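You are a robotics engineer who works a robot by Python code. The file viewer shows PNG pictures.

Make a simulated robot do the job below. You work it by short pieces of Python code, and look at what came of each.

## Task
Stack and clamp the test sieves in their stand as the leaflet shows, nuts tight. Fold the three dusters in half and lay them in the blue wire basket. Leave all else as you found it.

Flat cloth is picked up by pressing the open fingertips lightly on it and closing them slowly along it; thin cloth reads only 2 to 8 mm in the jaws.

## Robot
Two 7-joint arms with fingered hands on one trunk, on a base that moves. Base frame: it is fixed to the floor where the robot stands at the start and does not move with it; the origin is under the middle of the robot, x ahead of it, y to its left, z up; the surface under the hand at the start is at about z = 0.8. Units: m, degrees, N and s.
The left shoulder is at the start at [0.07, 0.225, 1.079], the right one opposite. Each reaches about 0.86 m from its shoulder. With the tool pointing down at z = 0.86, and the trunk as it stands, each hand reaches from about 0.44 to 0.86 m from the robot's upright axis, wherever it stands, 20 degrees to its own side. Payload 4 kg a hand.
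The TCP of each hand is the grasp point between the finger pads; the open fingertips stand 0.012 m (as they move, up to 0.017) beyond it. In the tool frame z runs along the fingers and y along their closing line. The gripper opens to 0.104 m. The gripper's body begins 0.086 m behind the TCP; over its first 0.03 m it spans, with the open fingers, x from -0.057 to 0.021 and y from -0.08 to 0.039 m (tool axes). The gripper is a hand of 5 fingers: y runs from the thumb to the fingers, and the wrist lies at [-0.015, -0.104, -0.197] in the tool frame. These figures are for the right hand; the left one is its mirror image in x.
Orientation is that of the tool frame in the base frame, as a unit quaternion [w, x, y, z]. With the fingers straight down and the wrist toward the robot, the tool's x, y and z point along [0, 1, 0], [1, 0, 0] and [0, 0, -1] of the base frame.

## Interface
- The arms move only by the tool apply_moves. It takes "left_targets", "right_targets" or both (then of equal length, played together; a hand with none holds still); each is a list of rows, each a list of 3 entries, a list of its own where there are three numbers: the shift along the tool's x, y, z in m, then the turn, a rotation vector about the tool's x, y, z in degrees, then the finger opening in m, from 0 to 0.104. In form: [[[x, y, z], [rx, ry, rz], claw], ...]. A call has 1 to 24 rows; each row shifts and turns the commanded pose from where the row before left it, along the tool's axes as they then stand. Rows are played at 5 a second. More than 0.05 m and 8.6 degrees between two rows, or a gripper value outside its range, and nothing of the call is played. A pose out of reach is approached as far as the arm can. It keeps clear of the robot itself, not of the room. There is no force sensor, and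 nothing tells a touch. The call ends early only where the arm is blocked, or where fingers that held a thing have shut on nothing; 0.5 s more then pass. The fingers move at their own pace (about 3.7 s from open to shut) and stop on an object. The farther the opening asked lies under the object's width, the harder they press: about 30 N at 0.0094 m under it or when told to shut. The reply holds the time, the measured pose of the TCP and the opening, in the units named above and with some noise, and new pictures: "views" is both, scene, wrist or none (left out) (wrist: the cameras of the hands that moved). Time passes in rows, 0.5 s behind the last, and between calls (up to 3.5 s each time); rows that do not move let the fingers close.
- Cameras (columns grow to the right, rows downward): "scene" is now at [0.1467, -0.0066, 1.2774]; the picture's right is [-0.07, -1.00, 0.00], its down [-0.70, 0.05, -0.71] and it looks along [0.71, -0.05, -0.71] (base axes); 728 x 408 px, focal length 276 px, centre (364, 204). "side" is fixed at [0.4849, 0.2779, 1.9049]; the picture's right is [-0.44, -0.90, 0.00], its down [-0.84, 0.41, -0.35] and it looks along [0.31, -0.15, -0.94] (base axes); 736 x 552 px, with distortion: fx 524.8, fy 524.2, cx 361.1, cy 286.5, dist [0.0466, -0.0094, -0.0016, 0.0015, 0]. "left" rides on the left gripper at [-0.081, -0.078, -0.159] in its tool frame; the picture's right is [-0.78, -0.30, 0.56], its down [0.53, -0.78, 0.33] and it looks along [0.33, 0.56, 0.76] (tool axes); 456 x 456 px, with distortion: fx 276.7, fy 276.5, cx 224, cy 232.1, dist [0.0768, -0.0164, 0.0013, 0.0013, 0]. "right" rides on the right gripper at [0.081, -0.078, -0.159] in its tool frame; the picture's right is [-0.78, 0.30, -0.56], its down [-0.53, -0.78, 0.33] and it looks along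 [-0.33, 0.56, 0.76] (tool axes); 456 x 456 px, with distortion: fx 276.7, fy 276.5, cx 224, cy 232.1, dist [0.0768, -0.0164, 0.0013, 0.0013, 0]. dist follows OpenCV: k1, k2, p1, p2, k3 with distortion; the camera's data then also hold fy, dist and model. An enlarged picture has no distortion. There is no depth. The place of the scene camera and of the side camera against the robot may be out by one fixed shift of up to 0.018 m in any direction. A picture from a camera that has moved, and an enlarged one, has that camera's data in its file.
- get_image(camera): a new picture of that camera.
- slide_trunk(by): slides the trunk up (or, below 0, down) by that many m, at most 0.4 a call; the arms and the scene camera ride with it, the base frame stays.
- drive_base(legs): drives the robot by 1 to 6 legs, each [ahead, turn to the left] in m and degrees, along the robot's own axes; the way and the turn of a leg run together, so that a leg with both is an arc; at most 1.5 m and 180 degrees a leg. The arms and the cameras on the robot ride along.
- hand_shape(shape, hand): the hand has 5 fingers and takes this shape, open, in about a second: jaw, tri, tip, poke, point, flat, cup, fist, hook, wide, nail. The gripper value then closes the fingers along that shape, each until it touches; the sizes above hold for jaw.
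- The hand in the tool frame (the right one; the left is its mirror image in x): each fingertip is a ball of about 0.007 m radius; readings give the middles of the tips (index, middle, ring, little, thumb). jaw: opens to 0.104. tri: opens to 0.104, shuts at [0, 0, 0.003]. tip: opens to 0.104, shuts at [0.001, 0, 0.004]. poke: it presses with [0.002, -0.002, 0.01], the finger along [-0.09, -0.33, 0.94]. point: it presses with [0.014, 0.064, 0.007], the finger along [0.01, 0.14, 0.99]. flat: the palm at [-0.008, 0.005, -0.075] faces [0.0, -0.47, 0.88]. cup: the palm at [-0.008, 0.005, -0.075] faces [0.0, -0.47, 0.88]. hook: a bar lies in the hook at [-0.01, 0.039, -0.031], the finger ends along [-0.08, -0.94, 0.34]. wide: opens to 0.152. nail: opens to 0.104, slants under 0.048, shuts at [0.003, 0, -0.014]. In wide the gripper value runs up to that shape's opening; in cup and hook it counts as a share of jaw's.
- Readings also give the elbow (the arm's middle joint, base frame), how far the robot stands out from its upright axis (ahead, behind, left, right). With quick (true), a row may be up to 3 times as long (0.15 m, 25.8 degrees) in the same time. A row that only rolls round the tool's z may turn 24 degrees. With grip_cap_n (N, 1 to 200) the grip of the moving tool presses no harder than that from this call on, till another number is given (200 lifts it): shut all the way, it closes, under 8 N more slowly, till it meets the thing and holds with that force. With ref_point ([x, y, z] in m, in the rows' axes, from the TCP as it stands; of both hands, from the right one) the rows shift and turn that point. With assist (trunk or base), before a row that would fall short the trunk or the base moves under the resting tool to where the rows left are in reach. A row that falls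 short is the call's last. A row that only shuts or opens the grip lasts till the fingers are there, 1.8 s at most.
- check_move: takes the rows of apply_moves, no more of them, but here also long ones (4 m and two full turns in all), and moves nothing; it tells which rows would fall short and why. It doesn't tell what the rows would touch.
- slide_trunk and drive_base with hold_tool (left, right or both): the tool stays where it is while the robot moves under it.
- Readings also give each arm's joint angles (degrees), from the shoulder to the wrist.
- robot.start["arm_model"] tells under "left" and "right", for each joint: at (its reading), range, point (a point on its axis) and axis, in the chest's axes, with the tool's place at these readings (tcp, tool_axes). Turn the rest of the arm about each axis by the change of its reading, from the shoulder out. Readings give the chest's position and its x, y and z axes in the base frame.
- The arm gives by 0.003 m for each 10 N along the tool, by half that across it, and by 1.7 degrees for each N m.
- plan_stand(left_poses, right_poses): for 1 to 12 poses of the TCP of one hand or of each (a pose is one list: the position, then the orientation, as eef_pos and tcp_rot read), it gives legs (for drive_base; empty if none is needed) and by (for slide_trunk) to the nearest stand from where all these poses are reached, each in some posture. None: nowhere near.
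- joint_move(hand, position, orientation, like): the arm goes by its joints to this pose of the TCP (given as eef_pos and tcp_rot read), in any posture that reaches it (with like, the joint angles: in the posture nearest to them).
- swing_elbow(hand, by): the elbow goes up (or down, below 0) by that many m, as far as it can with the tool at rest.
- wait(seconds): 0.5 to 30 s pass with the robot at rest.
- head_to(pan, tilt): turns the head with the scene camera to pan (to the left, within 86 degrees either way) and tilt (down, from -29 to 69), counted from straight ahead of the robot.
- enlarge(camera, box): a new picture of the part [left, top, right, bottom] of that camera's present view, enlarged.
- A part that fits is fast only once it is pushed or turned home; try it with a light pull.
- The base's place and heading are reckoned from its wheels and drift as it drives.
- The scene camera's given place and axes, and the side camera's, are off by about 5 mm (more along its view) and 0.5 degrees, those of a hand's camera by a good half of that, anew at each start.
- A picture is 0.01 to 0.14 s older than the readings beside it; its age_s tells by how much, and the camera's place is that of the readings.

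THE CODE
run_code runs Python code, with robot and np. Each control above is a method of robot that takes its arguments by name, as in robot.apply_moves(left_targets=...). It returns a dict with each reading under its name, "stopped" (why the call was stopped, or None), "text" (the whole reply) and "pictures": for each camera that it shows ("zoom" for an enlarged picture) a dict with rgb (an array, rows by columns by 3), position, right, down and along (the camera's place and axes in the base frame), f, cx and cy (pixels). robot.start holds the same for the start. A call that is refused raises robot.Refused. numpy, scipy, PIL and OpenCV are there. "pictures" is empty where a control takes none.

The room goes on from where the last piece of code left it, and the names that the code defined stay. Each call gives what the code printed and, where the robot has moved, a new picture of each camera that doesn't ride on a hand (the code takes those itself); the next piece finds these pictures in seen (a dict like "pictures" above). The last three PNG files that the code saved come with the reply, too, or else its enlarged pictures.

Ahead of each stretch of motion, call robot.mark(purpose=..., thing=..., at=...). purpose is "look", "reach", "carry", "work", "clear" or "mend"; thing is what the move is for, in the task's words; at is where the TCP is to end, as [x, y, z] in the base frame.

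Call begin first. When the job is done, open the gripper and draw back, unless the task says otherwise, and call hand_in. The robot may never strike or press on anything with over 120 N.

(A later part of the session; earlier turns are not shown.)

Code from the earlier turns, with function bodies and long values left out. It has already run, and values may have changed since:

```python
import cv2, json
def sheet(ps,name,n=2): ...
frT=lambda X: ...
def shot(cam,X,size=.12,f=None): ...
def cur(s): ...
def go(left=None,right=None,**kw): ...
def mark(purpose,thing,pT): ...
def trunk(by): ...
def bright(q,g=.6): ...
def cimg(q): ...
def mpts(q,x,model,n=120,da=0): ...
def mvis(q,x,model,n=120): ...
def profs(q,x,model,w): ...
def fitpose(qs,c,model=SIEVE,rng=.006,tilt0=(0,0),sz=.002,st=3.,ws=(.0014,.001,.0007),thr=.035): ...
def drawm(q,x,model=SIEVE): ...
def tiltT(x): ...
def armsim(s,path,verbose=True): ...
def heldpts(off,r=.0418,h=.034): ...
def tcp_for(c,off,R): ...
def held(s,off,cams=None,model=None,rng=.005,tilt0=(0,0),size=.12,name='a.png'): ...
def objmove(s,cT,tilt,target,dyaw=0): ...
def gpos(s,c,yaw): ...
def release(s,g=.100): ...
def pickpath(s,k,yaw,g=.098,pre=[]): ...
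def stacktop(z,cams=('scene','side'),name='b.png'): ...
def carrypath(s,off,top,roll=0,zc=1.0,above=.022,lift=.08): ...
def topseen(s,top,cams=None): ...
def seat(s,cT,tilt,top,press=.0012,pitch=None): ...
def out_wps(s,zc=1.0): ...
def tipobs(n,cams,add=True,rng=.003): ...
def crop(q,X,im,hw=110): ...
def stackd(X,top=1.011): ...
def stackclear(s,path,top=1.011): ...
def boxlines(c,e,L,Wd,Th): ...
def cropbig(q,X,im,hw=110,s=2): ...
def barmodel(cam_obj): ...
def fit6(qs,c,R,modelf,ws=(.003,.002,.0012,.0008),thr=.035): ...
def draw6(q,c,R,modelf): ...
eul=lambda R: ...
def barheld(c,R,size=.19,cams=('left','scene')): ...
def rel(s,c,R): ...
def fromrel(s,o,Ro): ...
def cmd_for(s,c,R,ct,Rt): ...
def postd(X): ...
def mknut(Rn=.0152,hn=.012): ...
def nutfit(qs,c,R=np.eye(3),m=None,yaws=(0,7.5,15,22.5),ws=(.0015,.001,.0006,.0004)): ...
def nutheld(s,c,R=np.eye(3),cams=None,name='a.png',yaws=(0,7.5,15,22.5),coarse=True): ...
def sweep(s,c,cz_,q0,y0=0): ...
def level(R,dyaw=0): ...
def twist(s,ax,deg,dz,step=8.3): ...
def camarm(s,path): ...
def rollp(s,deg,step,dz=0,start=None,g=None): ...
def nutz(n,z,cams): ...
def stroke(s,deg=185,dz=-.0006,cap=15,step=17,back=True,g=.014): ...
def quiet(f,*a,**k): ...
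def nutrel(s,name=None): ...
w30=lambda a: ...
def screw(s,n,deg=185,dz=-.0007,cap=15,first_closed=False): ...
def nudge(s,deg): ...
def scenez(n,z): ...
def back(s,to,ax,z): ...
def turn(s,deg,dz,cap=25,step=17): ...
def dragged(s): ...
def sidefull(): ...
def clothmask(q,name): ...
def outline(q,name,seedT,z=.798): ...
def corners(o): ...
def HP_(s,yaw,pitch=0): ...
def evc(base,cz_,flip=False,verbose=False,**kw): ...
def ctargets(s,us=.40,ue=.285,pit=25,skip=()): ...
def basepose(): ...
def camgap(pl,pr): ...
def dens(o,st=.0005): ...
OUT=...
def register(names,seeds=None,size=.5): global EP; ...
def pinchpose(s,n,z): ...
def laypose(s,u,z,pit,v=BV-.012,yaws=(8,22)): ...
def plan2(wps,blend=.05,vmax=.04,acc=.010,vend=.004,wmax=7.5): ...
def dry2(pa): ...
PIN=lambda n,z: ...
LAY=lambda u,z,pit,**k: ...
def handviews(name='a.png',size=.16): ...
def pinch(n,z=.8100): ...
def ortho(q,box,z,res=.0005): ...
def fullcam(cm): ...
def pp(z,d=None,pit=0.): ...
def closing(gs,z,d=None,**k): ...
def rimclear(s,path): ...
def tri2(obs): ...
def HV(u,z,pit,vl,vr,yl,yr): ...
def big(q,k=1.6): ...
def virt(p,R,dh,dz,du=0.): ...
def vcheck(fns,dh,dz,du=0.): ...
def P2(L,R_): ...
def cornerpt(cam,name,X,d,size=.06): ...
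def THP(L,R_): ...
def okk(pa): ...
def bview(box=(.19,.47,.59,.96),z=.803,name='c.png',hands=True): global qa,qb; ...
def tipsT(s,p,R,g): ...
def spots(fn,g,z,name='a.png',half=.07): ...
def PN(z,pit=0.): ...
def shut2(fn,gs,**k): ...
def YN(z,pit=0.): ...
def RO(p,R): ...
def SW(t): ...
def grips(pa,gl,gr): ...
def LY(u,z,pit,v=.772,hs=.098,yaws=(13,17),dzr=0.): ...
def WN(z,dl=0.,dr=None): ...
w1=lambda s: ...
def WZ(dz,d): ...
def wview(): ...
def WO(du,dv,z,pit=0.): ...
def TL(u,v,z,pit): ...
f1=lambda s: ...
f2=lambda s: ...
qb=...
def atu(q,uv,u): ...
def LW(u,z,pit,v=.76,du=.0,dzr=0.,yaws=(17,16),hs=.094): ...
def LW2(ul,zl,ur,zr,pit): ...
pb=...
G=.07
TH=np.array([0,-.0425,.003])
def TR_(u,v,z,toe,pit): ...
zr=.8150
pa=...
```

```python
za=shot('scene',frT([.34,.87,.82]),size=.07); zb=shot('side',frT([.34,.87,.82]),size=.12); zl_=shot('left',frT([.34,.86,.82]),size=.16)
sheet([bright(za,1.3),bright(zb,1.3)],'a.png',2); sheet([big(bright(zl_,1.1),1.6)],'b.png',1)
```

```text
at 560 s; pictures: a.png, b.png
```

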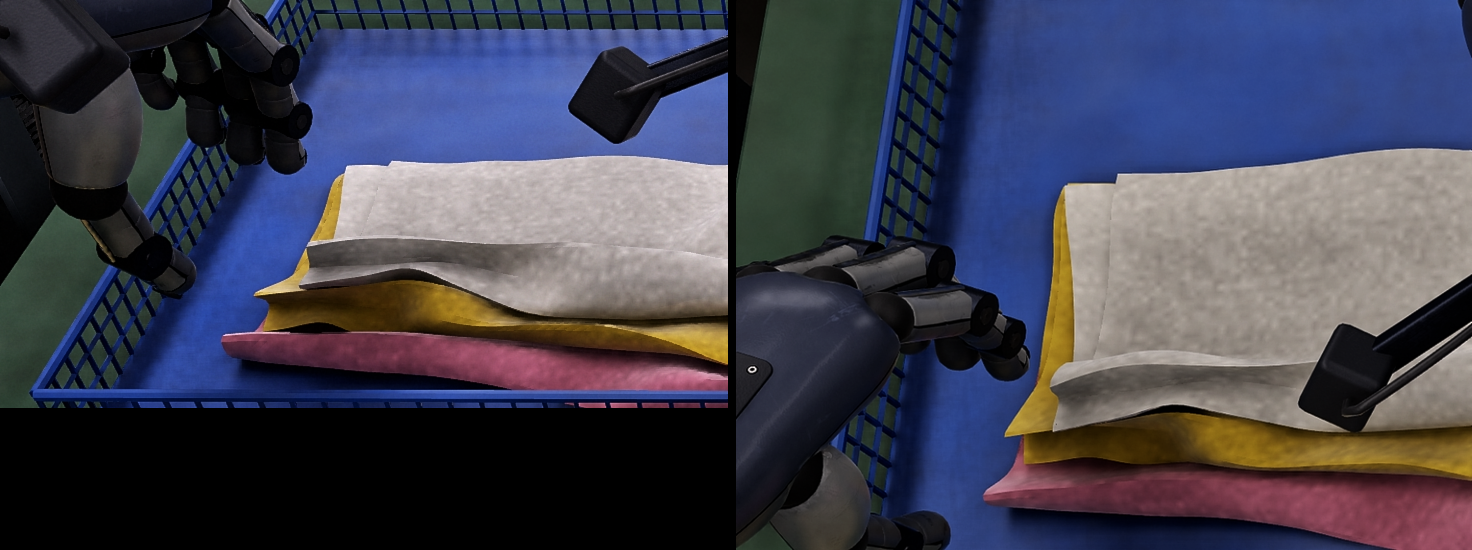

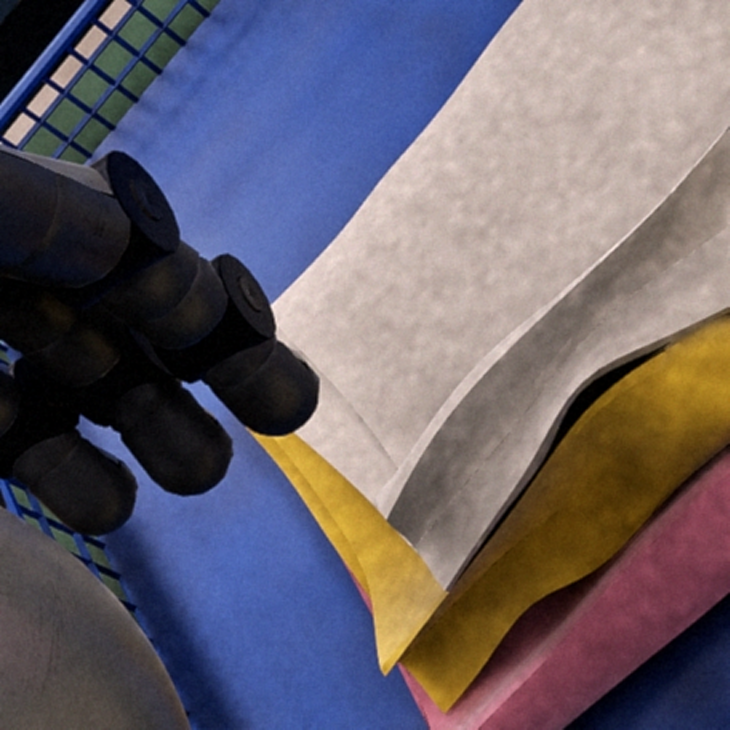

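```python
for nm,a_,b_ in[('TL',(392,161),(381,173)),('BL',(346,165),(330,184)),('upper lip',(307,246),(316,380)),('lower lip',(300,287),(318,431)),('yellow upper',(255,294),(269,435)),('yellow lower',(265,331),(288,464)),('pink',(222,337),(248,497))]:
    print(nm,tri2([(za,a_),(zb,b_)]))
```

```text
TL (array([0.39 , 0.874, 0.809]), [0.0004, 0.0004])
BL (array([0.386, 0.893, 0.809]), [0.0002, 0.0002])
upper lip (array([0.292, 0.874, 0.836]), [0.0001, 0.0001])
lower lip (array([0.275, 0.875, 0.828]), [0.0003, 0.0003])
yellow upper (array([0.276, 0.895, 0.823]), [0.0003, 0.0003])
yellow lower (array([0.271, 0.895, 0.808]), [0.0007, 0.0007])
pink (array([0.254, 0.902, 0.82 ]), [0.0001, 0.0001])
at 560 s; pictures: none, as the robot has not moved
```

```python
pR,RR_=cur('right'); pL,RL=cur('left')
c1=lambda s:(pL+[-.01,.003,.015],RL) if s=='left' else (pR+[-.003,0,.045],RR_)
c2=P2((.12,.90,.98,12,12),(.13,.50,.98,12,12))
pa=plan2([(c1,.07,.012),(c2,.09,.03)],blend=[.025],acc=.006)
n=len(pa['left']); gl=np.linspace(.055,.09,n); gr=np.linspace(.07,.09,n)
pa={'left':[(p,R,float(g)) for (p,R,_),g in zip(pa['left'],gl)],'right':[(p,R,float(g)) for (p,R,_),g in zip(pa['right'],gr)]}
armsim('right',pa['right'])
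if okk(pa): mark('clear','white duster',[.13,.50,.98]); go(**pa); bview(z=.812,hands=False)
```

```text
forearm clear mm 51.0 row 0 joint margin 17.0 err 0.0 lowest elbow 1.028 end q [ 108.   45.  -92.  123. -121.   78. -106.] elbow [-0.069  0.16   1.136]
19 rows, gap 0.13 ok
left at [0.1214 0.8994 0.9793] [-12.6 -11.3   2.3] off mm [ 1.4 -0.6 -0.7] w 0.0893 elbow [-0.249  1.126  1.077] q [95.1, 71.7, -78.7, 117.1, 72.1, -62.8, 33.0] chest 1.062
right at [0.1297 0.5007 0.9797] [ 12.4 -11.8  -2.6] off mm [-0.3  0.7 -0.3] w 0.0887 elbow [-0.066  0.16   1.129] q [105.7, 45.1, -89.8, 123.5, -121.6, 79.7, -107.1] chest 1.062
at 564 s; pictures: scene, side, c.png
```

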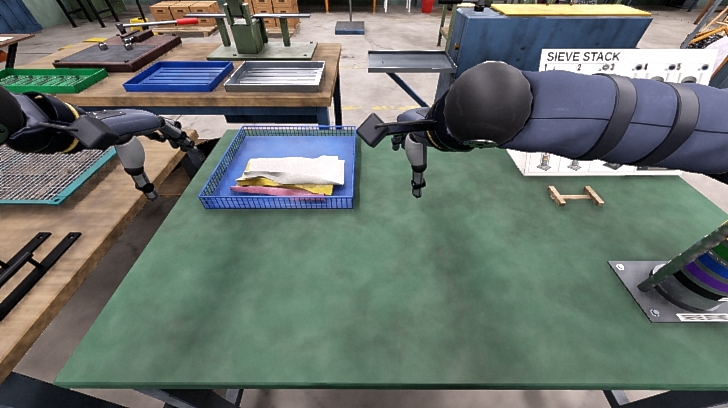

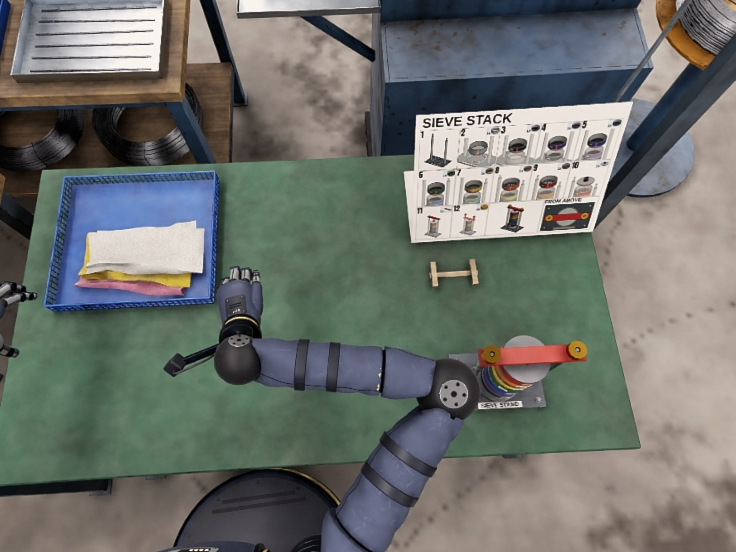

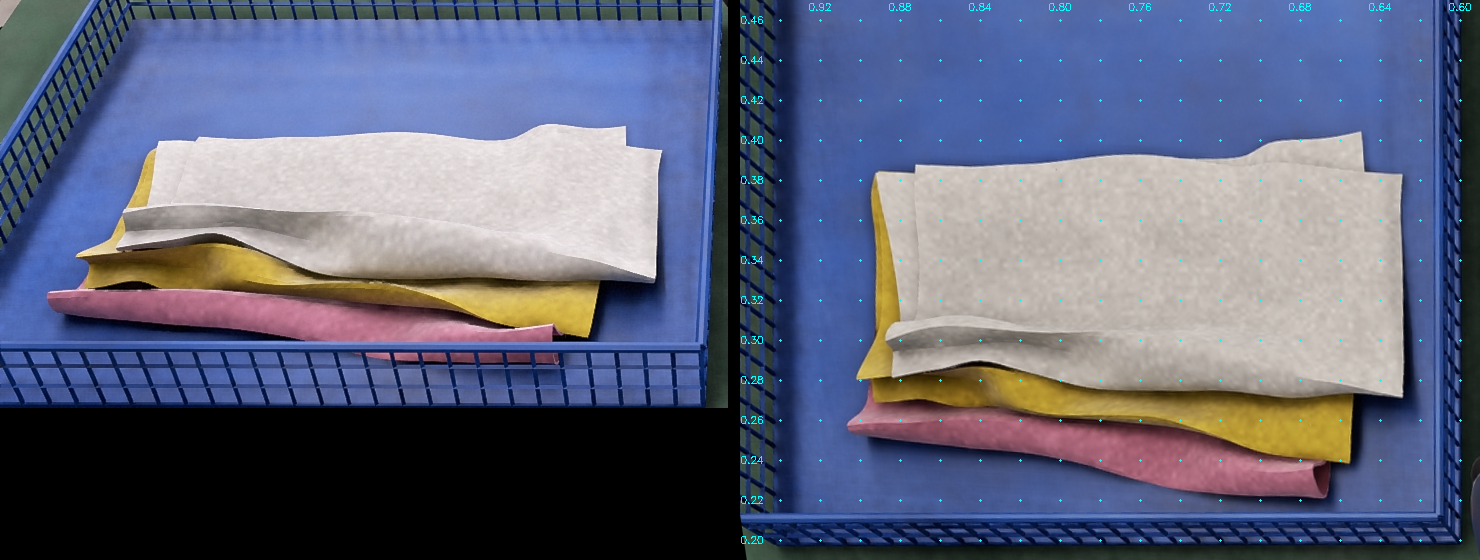

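```python
G=.07; L0=cur('left'); zr=.8128
pa=plan2([(TR_(.30,.625,.90,22,16),G,.03),(TR_(.364,.637,.835,26,21),G,.014),(TR_(.366,.6365,zr,26,22),G,.004),(TR_(.389,.640,zr,26,25),G,.005)],blend=[.05,.008,.001],acc=.007,vend=.003)
print(rimclear('right',pa['right']),tipsT('right',*pa['right'][-1]).round(3))
if okk(pa):
    mark('mend','white duster',pa['right'][-1][0]); go(right=pa['right']); bview(z=.81,hands=False)
    qr=shot('right',frT([.39,.655,.805]),size=.13); sheet([big(bright(qr,1.1),1.5),ortho(qr,(.33,.45,.60,.72),.804,res=.0002)],'b.png',2)
```

```text
(np.float64(0.007), 27) [[0.456 0.682 0.843]
 [0.463 0.667 0.846]
 [0.468 0.652 0.853]
 [0.389 0.64  0.813]]
28 rows, gap 0.18 ok
right at [0.4205 0.6589 0.833 ] [ 28.2 -22.  -11.8] off mm [-1.8  0.3  1.3] w 0.0706 elbow [0.002 0.432 1.021] q [83.3, -4.8, -96.4, 28.0, -126.0, 28.1, -147.9] chest 1.062
at 571 s; pictures: scene, side, c.png, b.png
```

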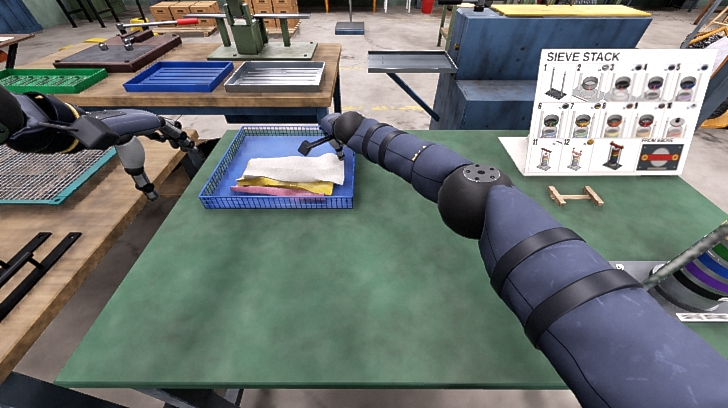

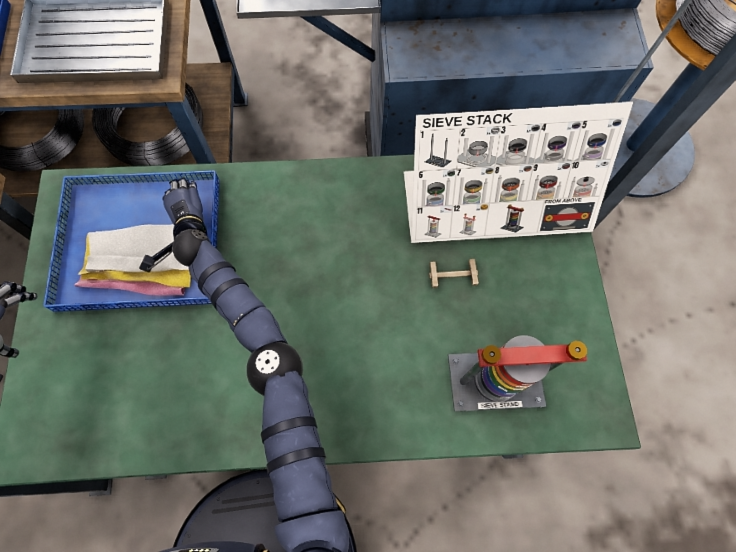

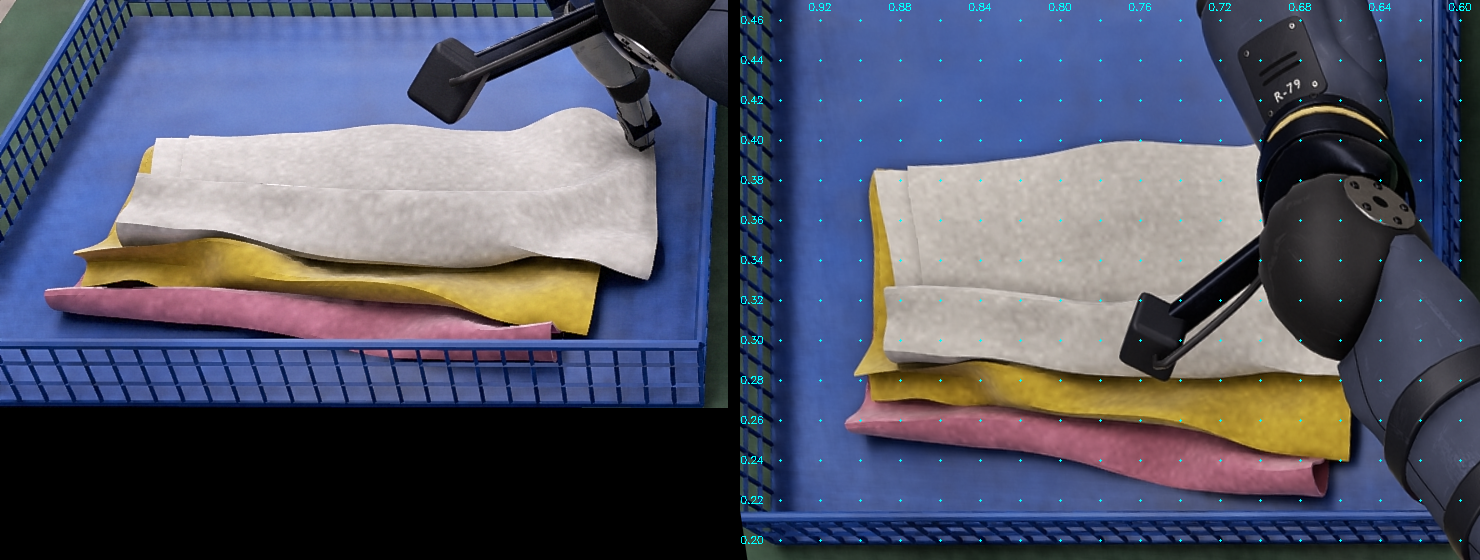

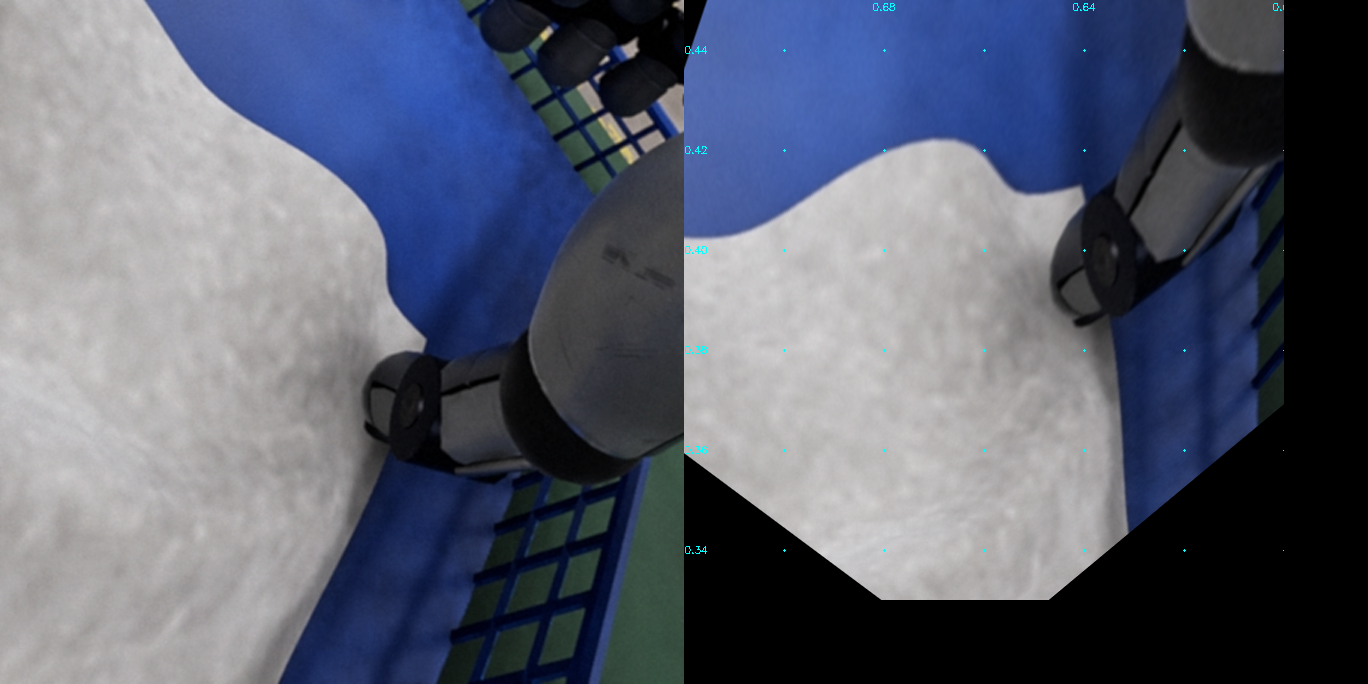

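```python
G=.085; TH=np.array([0,-.050,.0028]); pR,RR_=cur('right'); pL,RL=cur('left')
def TLp(u,v,z,toe=18,pit=13):
    R=HP_('left',toe,pit); return np.array([u,v,z])-R@TH,R
d1=lambda s:(pL+[.04,-.005,-.015],RL) if s=='left' else (pR+[-.003,0,.05],RR_)
d2=lambda s:TLp(.305,.853,.885) if s=='left' else (np.array([.16,.50,.97]),HP_('right',12,12))
d3=lambda s:TLp(.311,.852,.855) if s=='left' else (np.array([.14,.49,.975]),HP_('right',12,12))
pa=plan2([(d1,G,.014),(d2,G,.03),(d3,G,.012)],blend=[.025,.02],acc=.006,vend=.003)
if okk(pa):
    mark('mend','white duster',d3('left')[0]); go(**pa); bview(z=.815)
    za=shot('scene',frT([.32,.86,.82]),size=.07); zb=shot('side',frT([.32,.86,.82]),size=.12); zl_=shot('left',frT([.31,.86,.825]),size=.14)
    sheet([bright(za,1.3),bright(zb,1.3),bright(zl_,1.2)],'a.png',2)
```

```text
19 rows, gap 0.12 ok
left at [0.3577 0.8358 0.8675] [-18.8 -12.1   4.2] off mm [ 0.9 -0.7 -0.9] w 0.085 elbow [-0.07   0.987  1.039] q [85.5, 31.7, -84.9, 59.3, 75.1, -41.9, 8.3] chest 1.0604
right at [0.1401 0.4904 0.975 ] [ 12.2 -11.9  -2.6] off mm [0.1 0.4 0. ] w 0.086 elbow [-0.071  0.153  1.123] q [105.0, 46.7, -90.2, 122.4, -122.2, 77.9, -109.1] chest 1.0604
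at 576 s; pictures: scene, side, c.png, b.png, a.png
```

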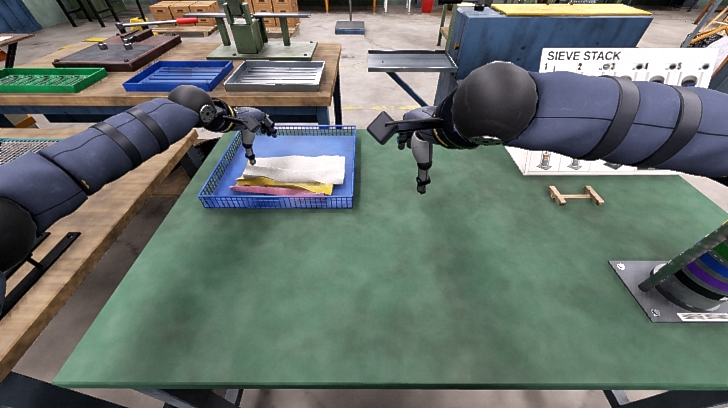

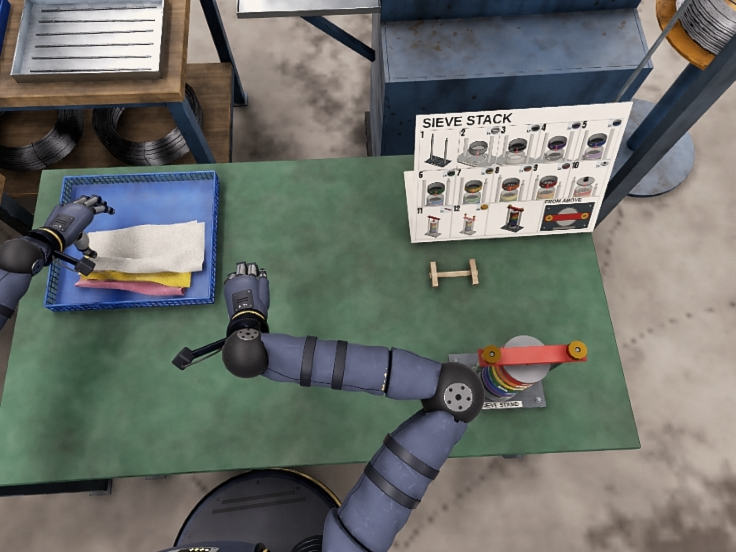

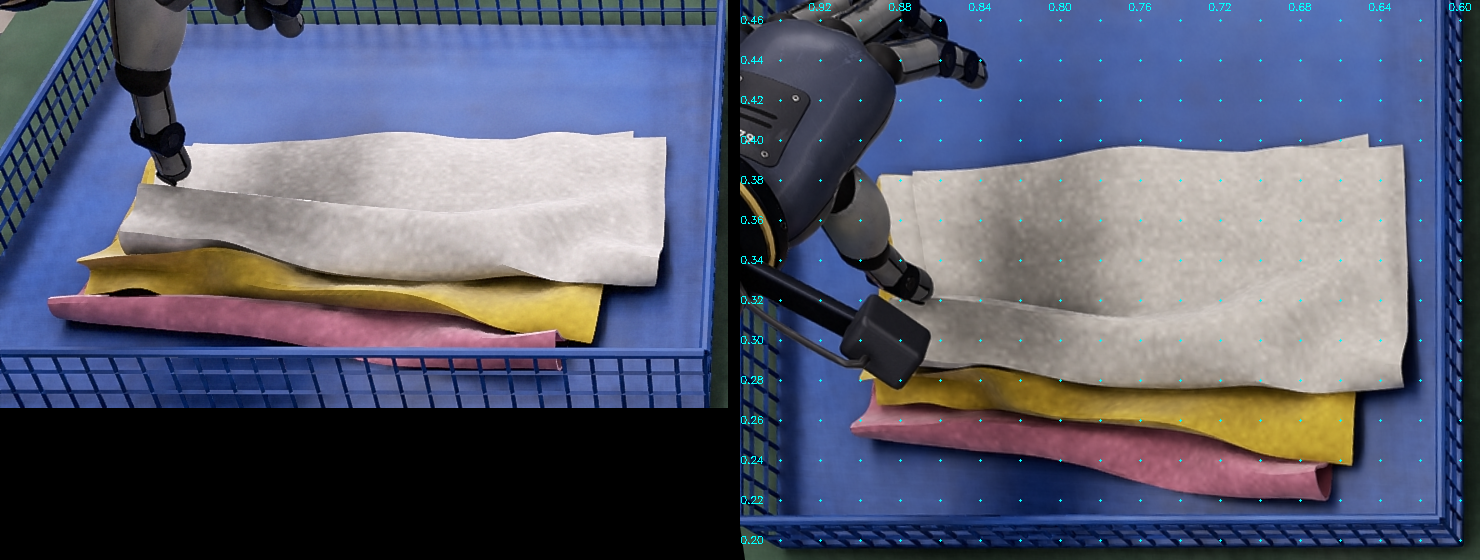

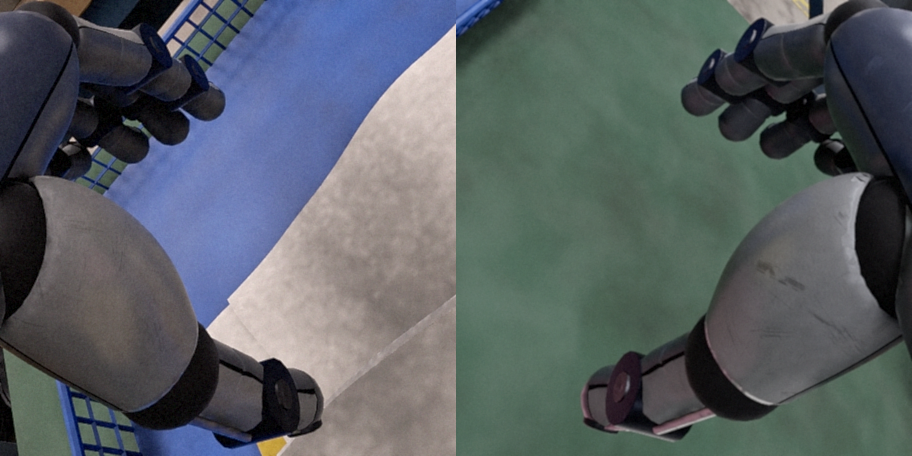

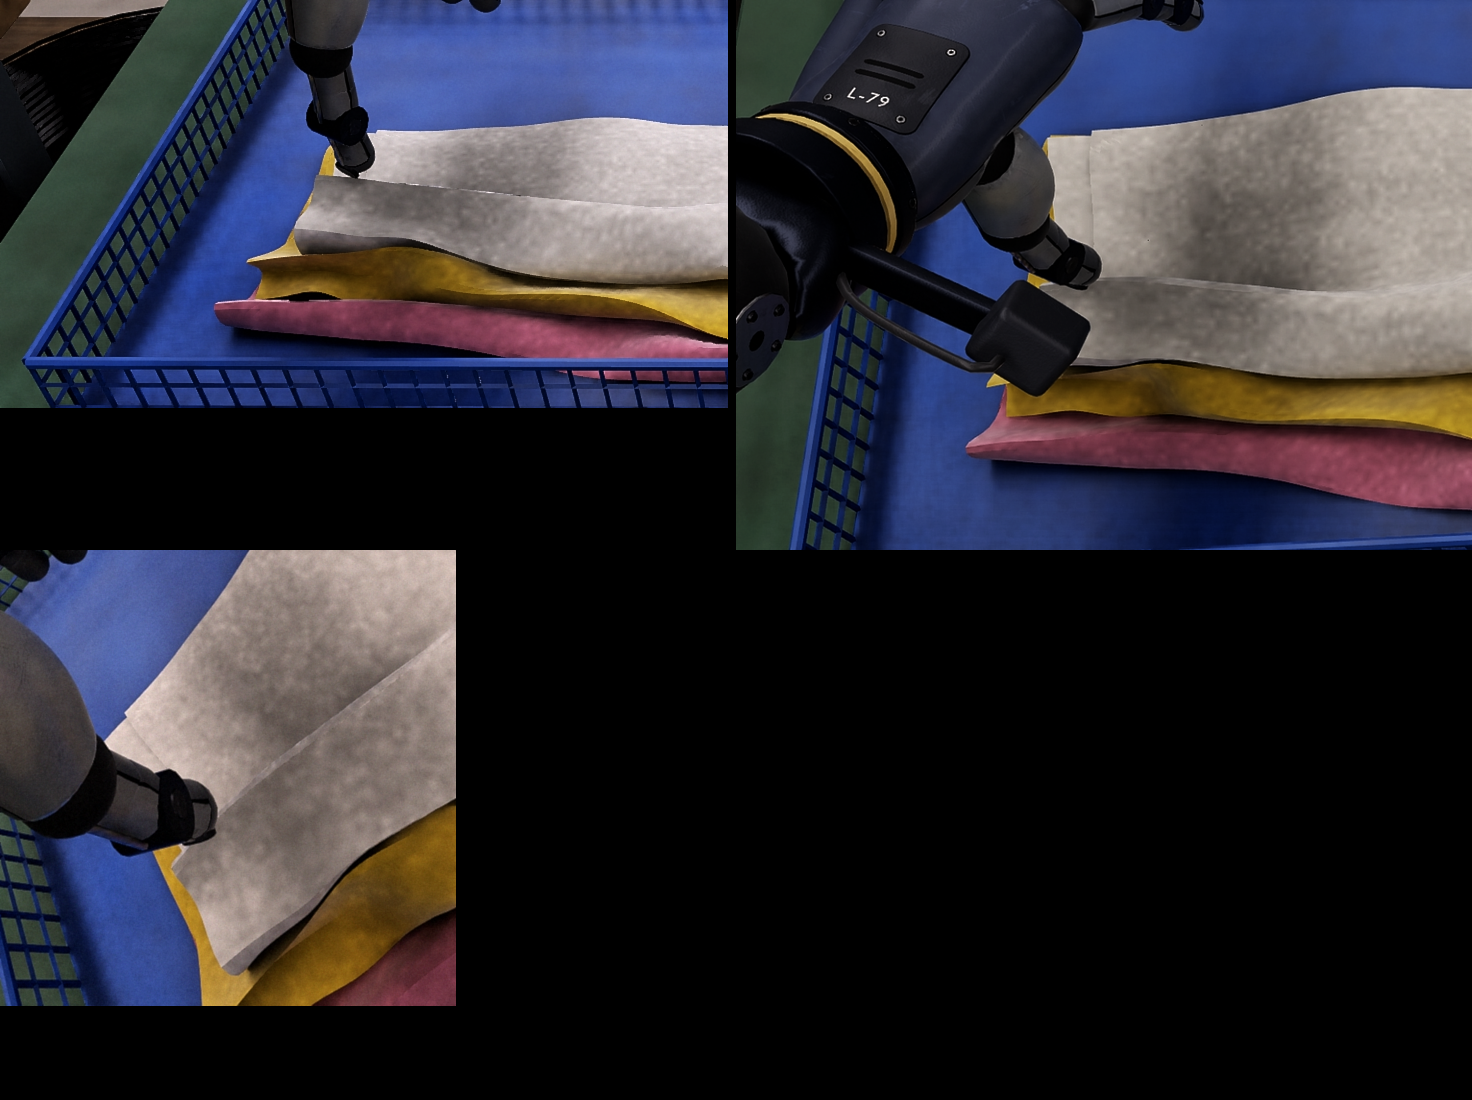

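```python
R0_=cur('right')
def LO(pr): return lambda s:pr if s=='left' else (R0_[0],R0_[1])
pa=plan2([(LO(TLp(.311,.85,.838)),G,.007),(LO(TLp(.307,.85,.8305)),G,.004),(LO(TLp(.272,.851,.8305,18,12)),G,.005)],blend=[.004,.003],acc=.004,vend=.003)
if okk(pa):
    mark('work','white duster',pa['left'][-1][0]); go(left=pa['left']); bview(z=.815)
```

```text
12 rows, gap 0.258 ok
left at [0.3193 0.8347 0.842 ] [-18.5 -11.3   3.8] off mm [ 1.4 -0.8 -1.1] w 0.085 elbow [-0.093  1.018  1.028] q [82.9, 38.0, -85.8, 71.8, 67.6, -42.0, 18.2] chest 1.0604
at 579 s; pictures: scene, side, c.png, b.png
```

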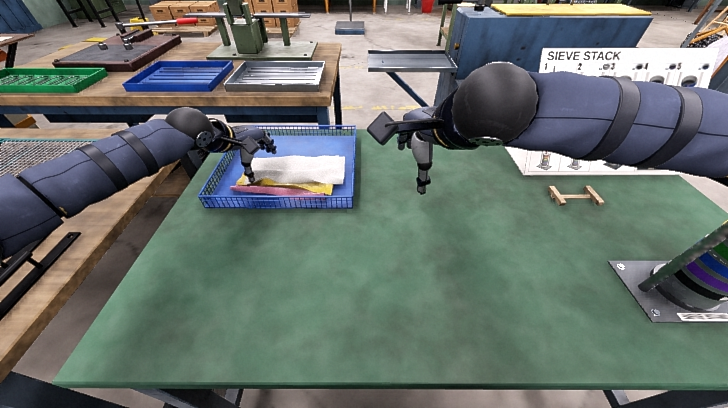

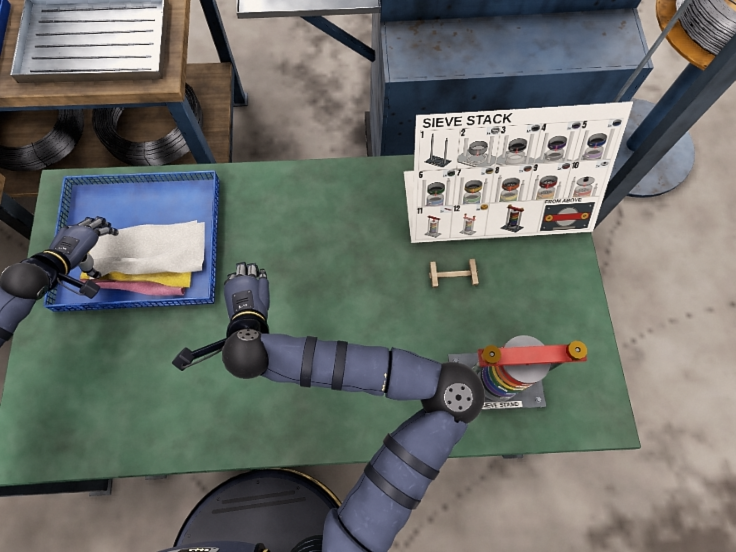

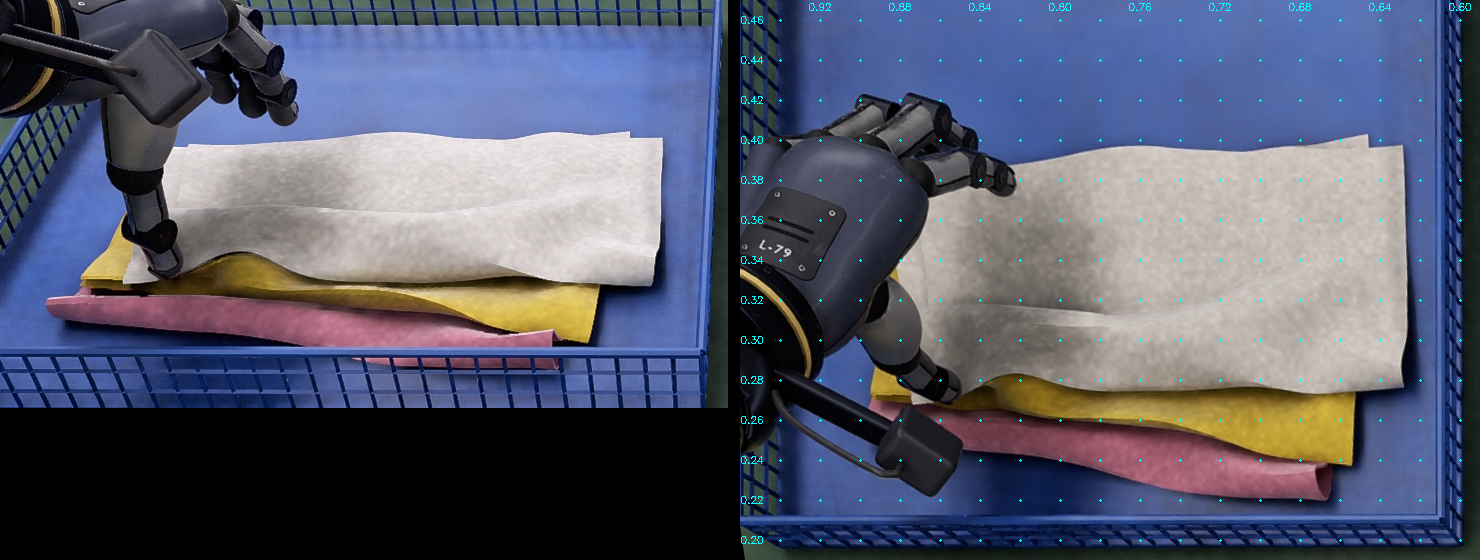

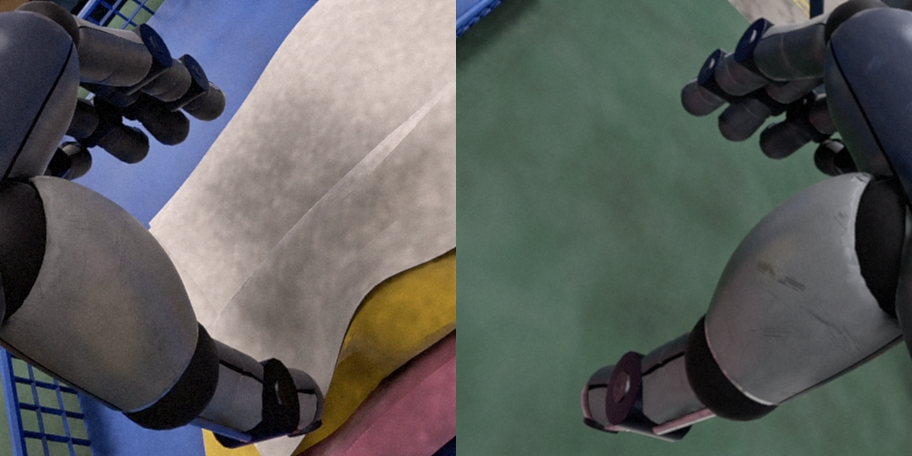

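```python
pL,RL=cur('left')
pa=plan2([(LO((pL+[-.004,0,.05],RL)),G,.012),(LO((np.array([.11,.92,.975]),HP_('left',12,12))),.095,.03)],blend=[.025],acc=.006)
if okk(pa):
    mark('clear','white duster',[.11,.92,.975]); go(left=pa['left']); bview(z=.815,hands=False)
    za=shot('scene',frT([.32,.77,.82]),size=.16); sheet([big(bright(za,1.1),2)],'a.png',1)
    o=outline(qb,'white',[.34,.77,.815],z=.815); print('white area',cv2.contourArea(o.astype(np.float32))/cv2.contourArea(OUT['white'].astype(np.float32)),cv2.contourArea(cv2.convexHull(o.astype(np.float32)))/cv2.contourArea(OUT['white'].astype(np.float32)))
```

```text
15 rows, gap 0.218 ok
left at [0.1112 0.9197 0.9749] [-12.5 -11.8   2.7] off mm [ 1.2 -0.3 -0.1] w 0.0961 elbow [-0.272  1.132  1.074] q [96.0, 75.7, -80.1, 118.0, 73.4, -60.9, 30.2] chest 1.0599
white area 0.5038615149107055 0.5396010027832643
at 582 s; pictures: scene, side, c.png, a.png
```

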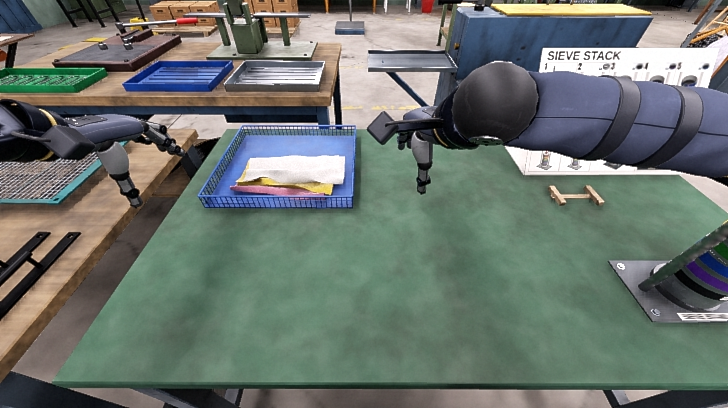

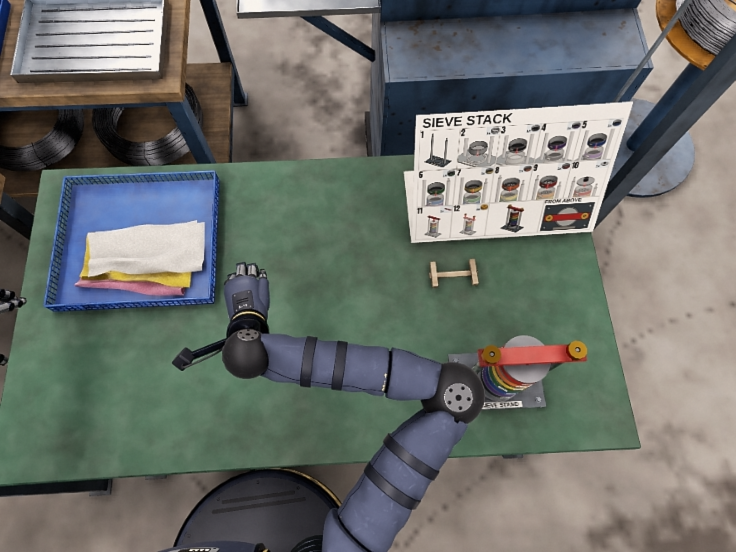

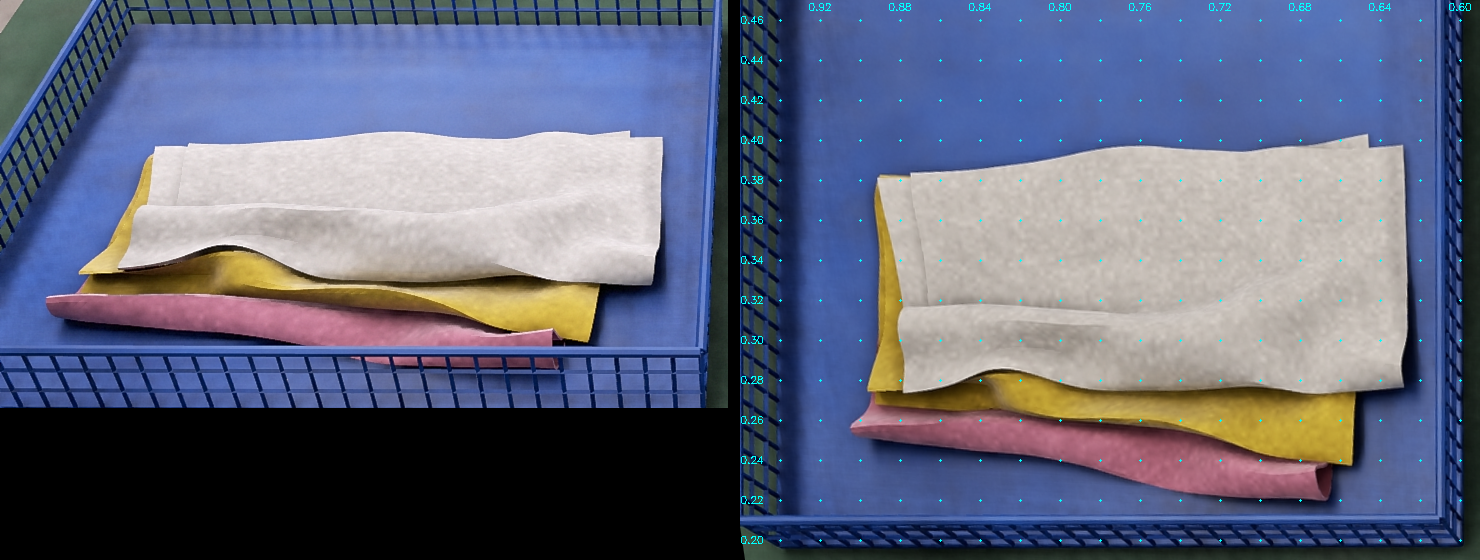

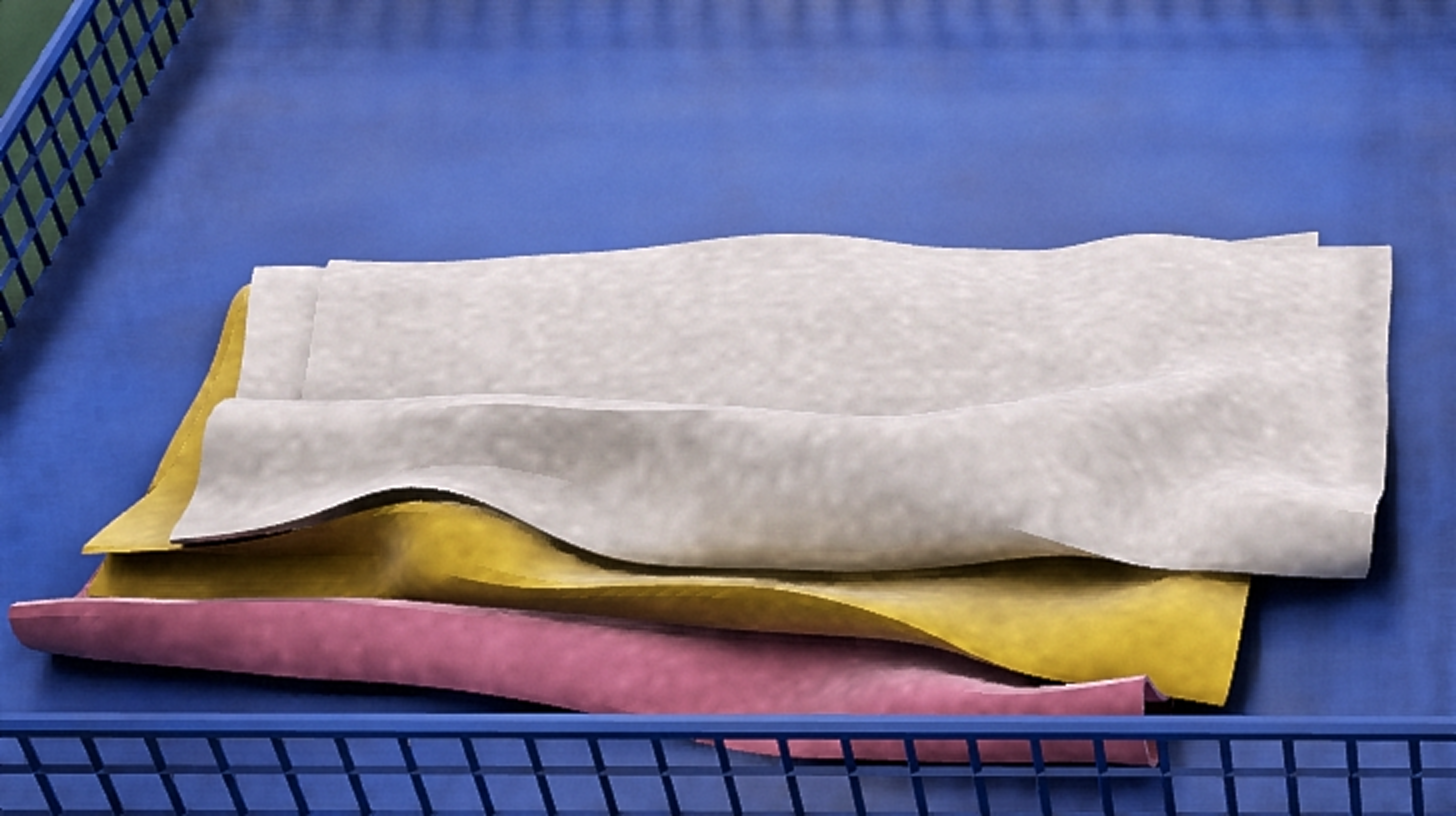

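```python
for n in('L','R'):
    try: print(n,nutz(n,1.062,['side']))
    except Exception as e: print(n,repr(e))
zs_=shot('side',frT([0,0,1.0]),size=.26); zl_=shot('side',frT([.40,0.,.9]),size=.42)
sheet([bright(zs_,.9),bright(zl_,1.1)],'a.png',2)
s0=robot.start['pictures'].get('side'); s1=robot.get_image(camera='side')['pictures']['side']
if s0 is not None:
    A=np.asarray(s0['rgb']).astype(float); B=np.asarray(s1['rgb']).astype(float)
    sheet([{'rgb':A},{'rgb':B}],'b.png',2)
```

```text
side nut [0.3733 0.8442 1.063 ] [  4.81   2.65 -15.08] [(12, 12)] z on the axis 1.0642
L None
side nut [0.3518 0.6639 1.0621] [-11.15   1.4    3.81] [(36, 39)] z on the axis 1.0637
R None
at 582 s; pictures: a.png, b.png
```

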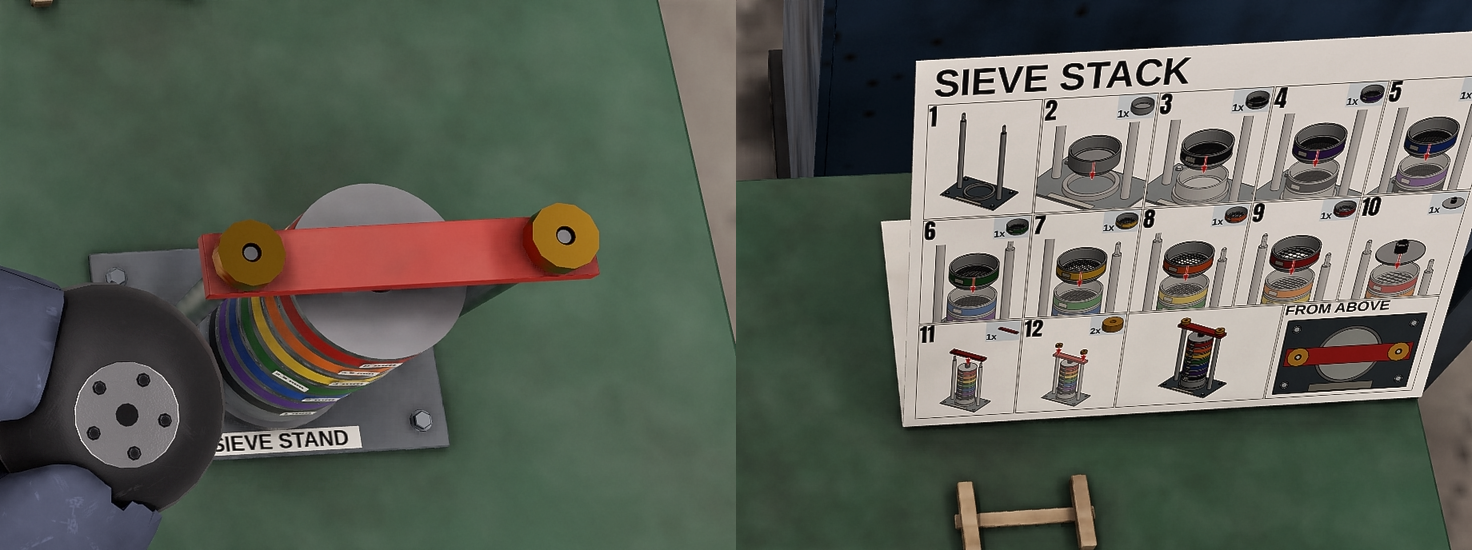

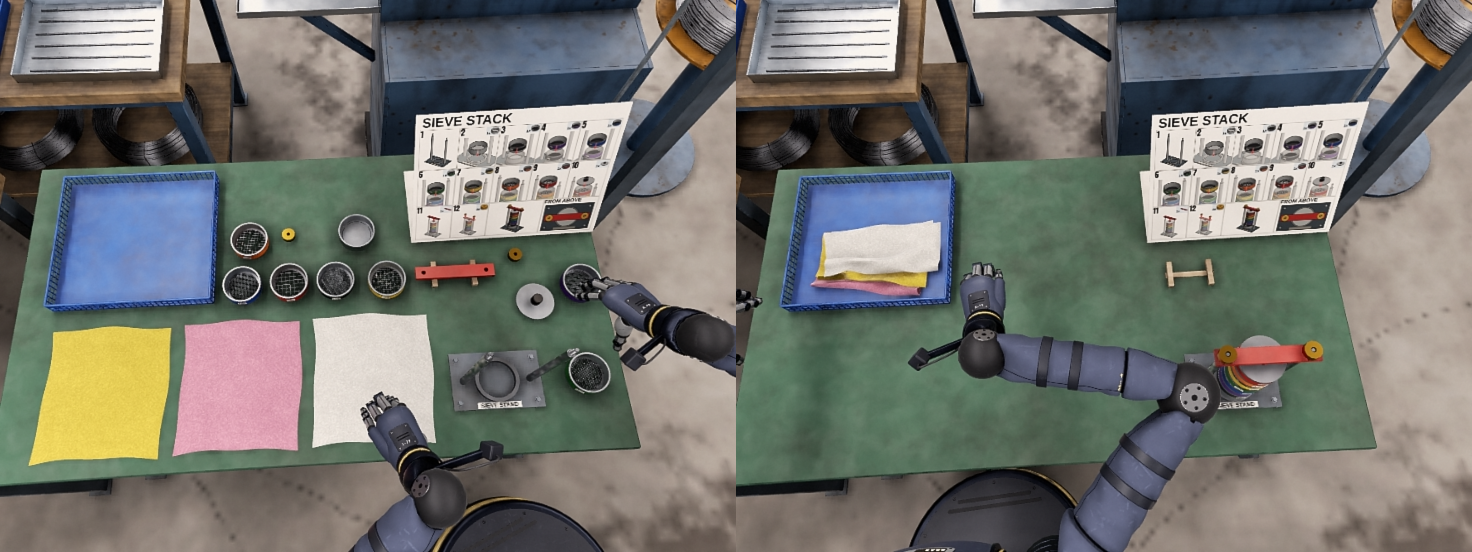

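```python
PL=np.array([.001,.071,1.06]); PR=np.array([.001,-.069,1.06])
for k in range(2):
    for n in('L','R'): nutz(n,1.062,['side'])
zs_=[shot('side',frT([.001,v,1.06]),size=.05) for v in(.071,-.069)]; sheet([bright(q,.9) for q in zs_],'b.png',2)
```

```text
side nut [0.0009 0.0712 1.0611] [-5.96  0.31 -0.06] [(157, 157)] z on the axis 1.0603
side nut [ 0.0006 -0.068   1.0634] [34.01  0.31 -0.15] [(153, 153)] z on the axis 1.0611
side nut [0.0009 0.0712 1.061 ] [23.96  0.32  0.17] [(157, 157)] z on the axis 1.0603
side nut [ 0.0007 -0.0681  1.0632] [33.97  0.34 -0.19] [(154, 154)] z on the axis 1.0612
at 582 s; pictures: a.png, b.png
```

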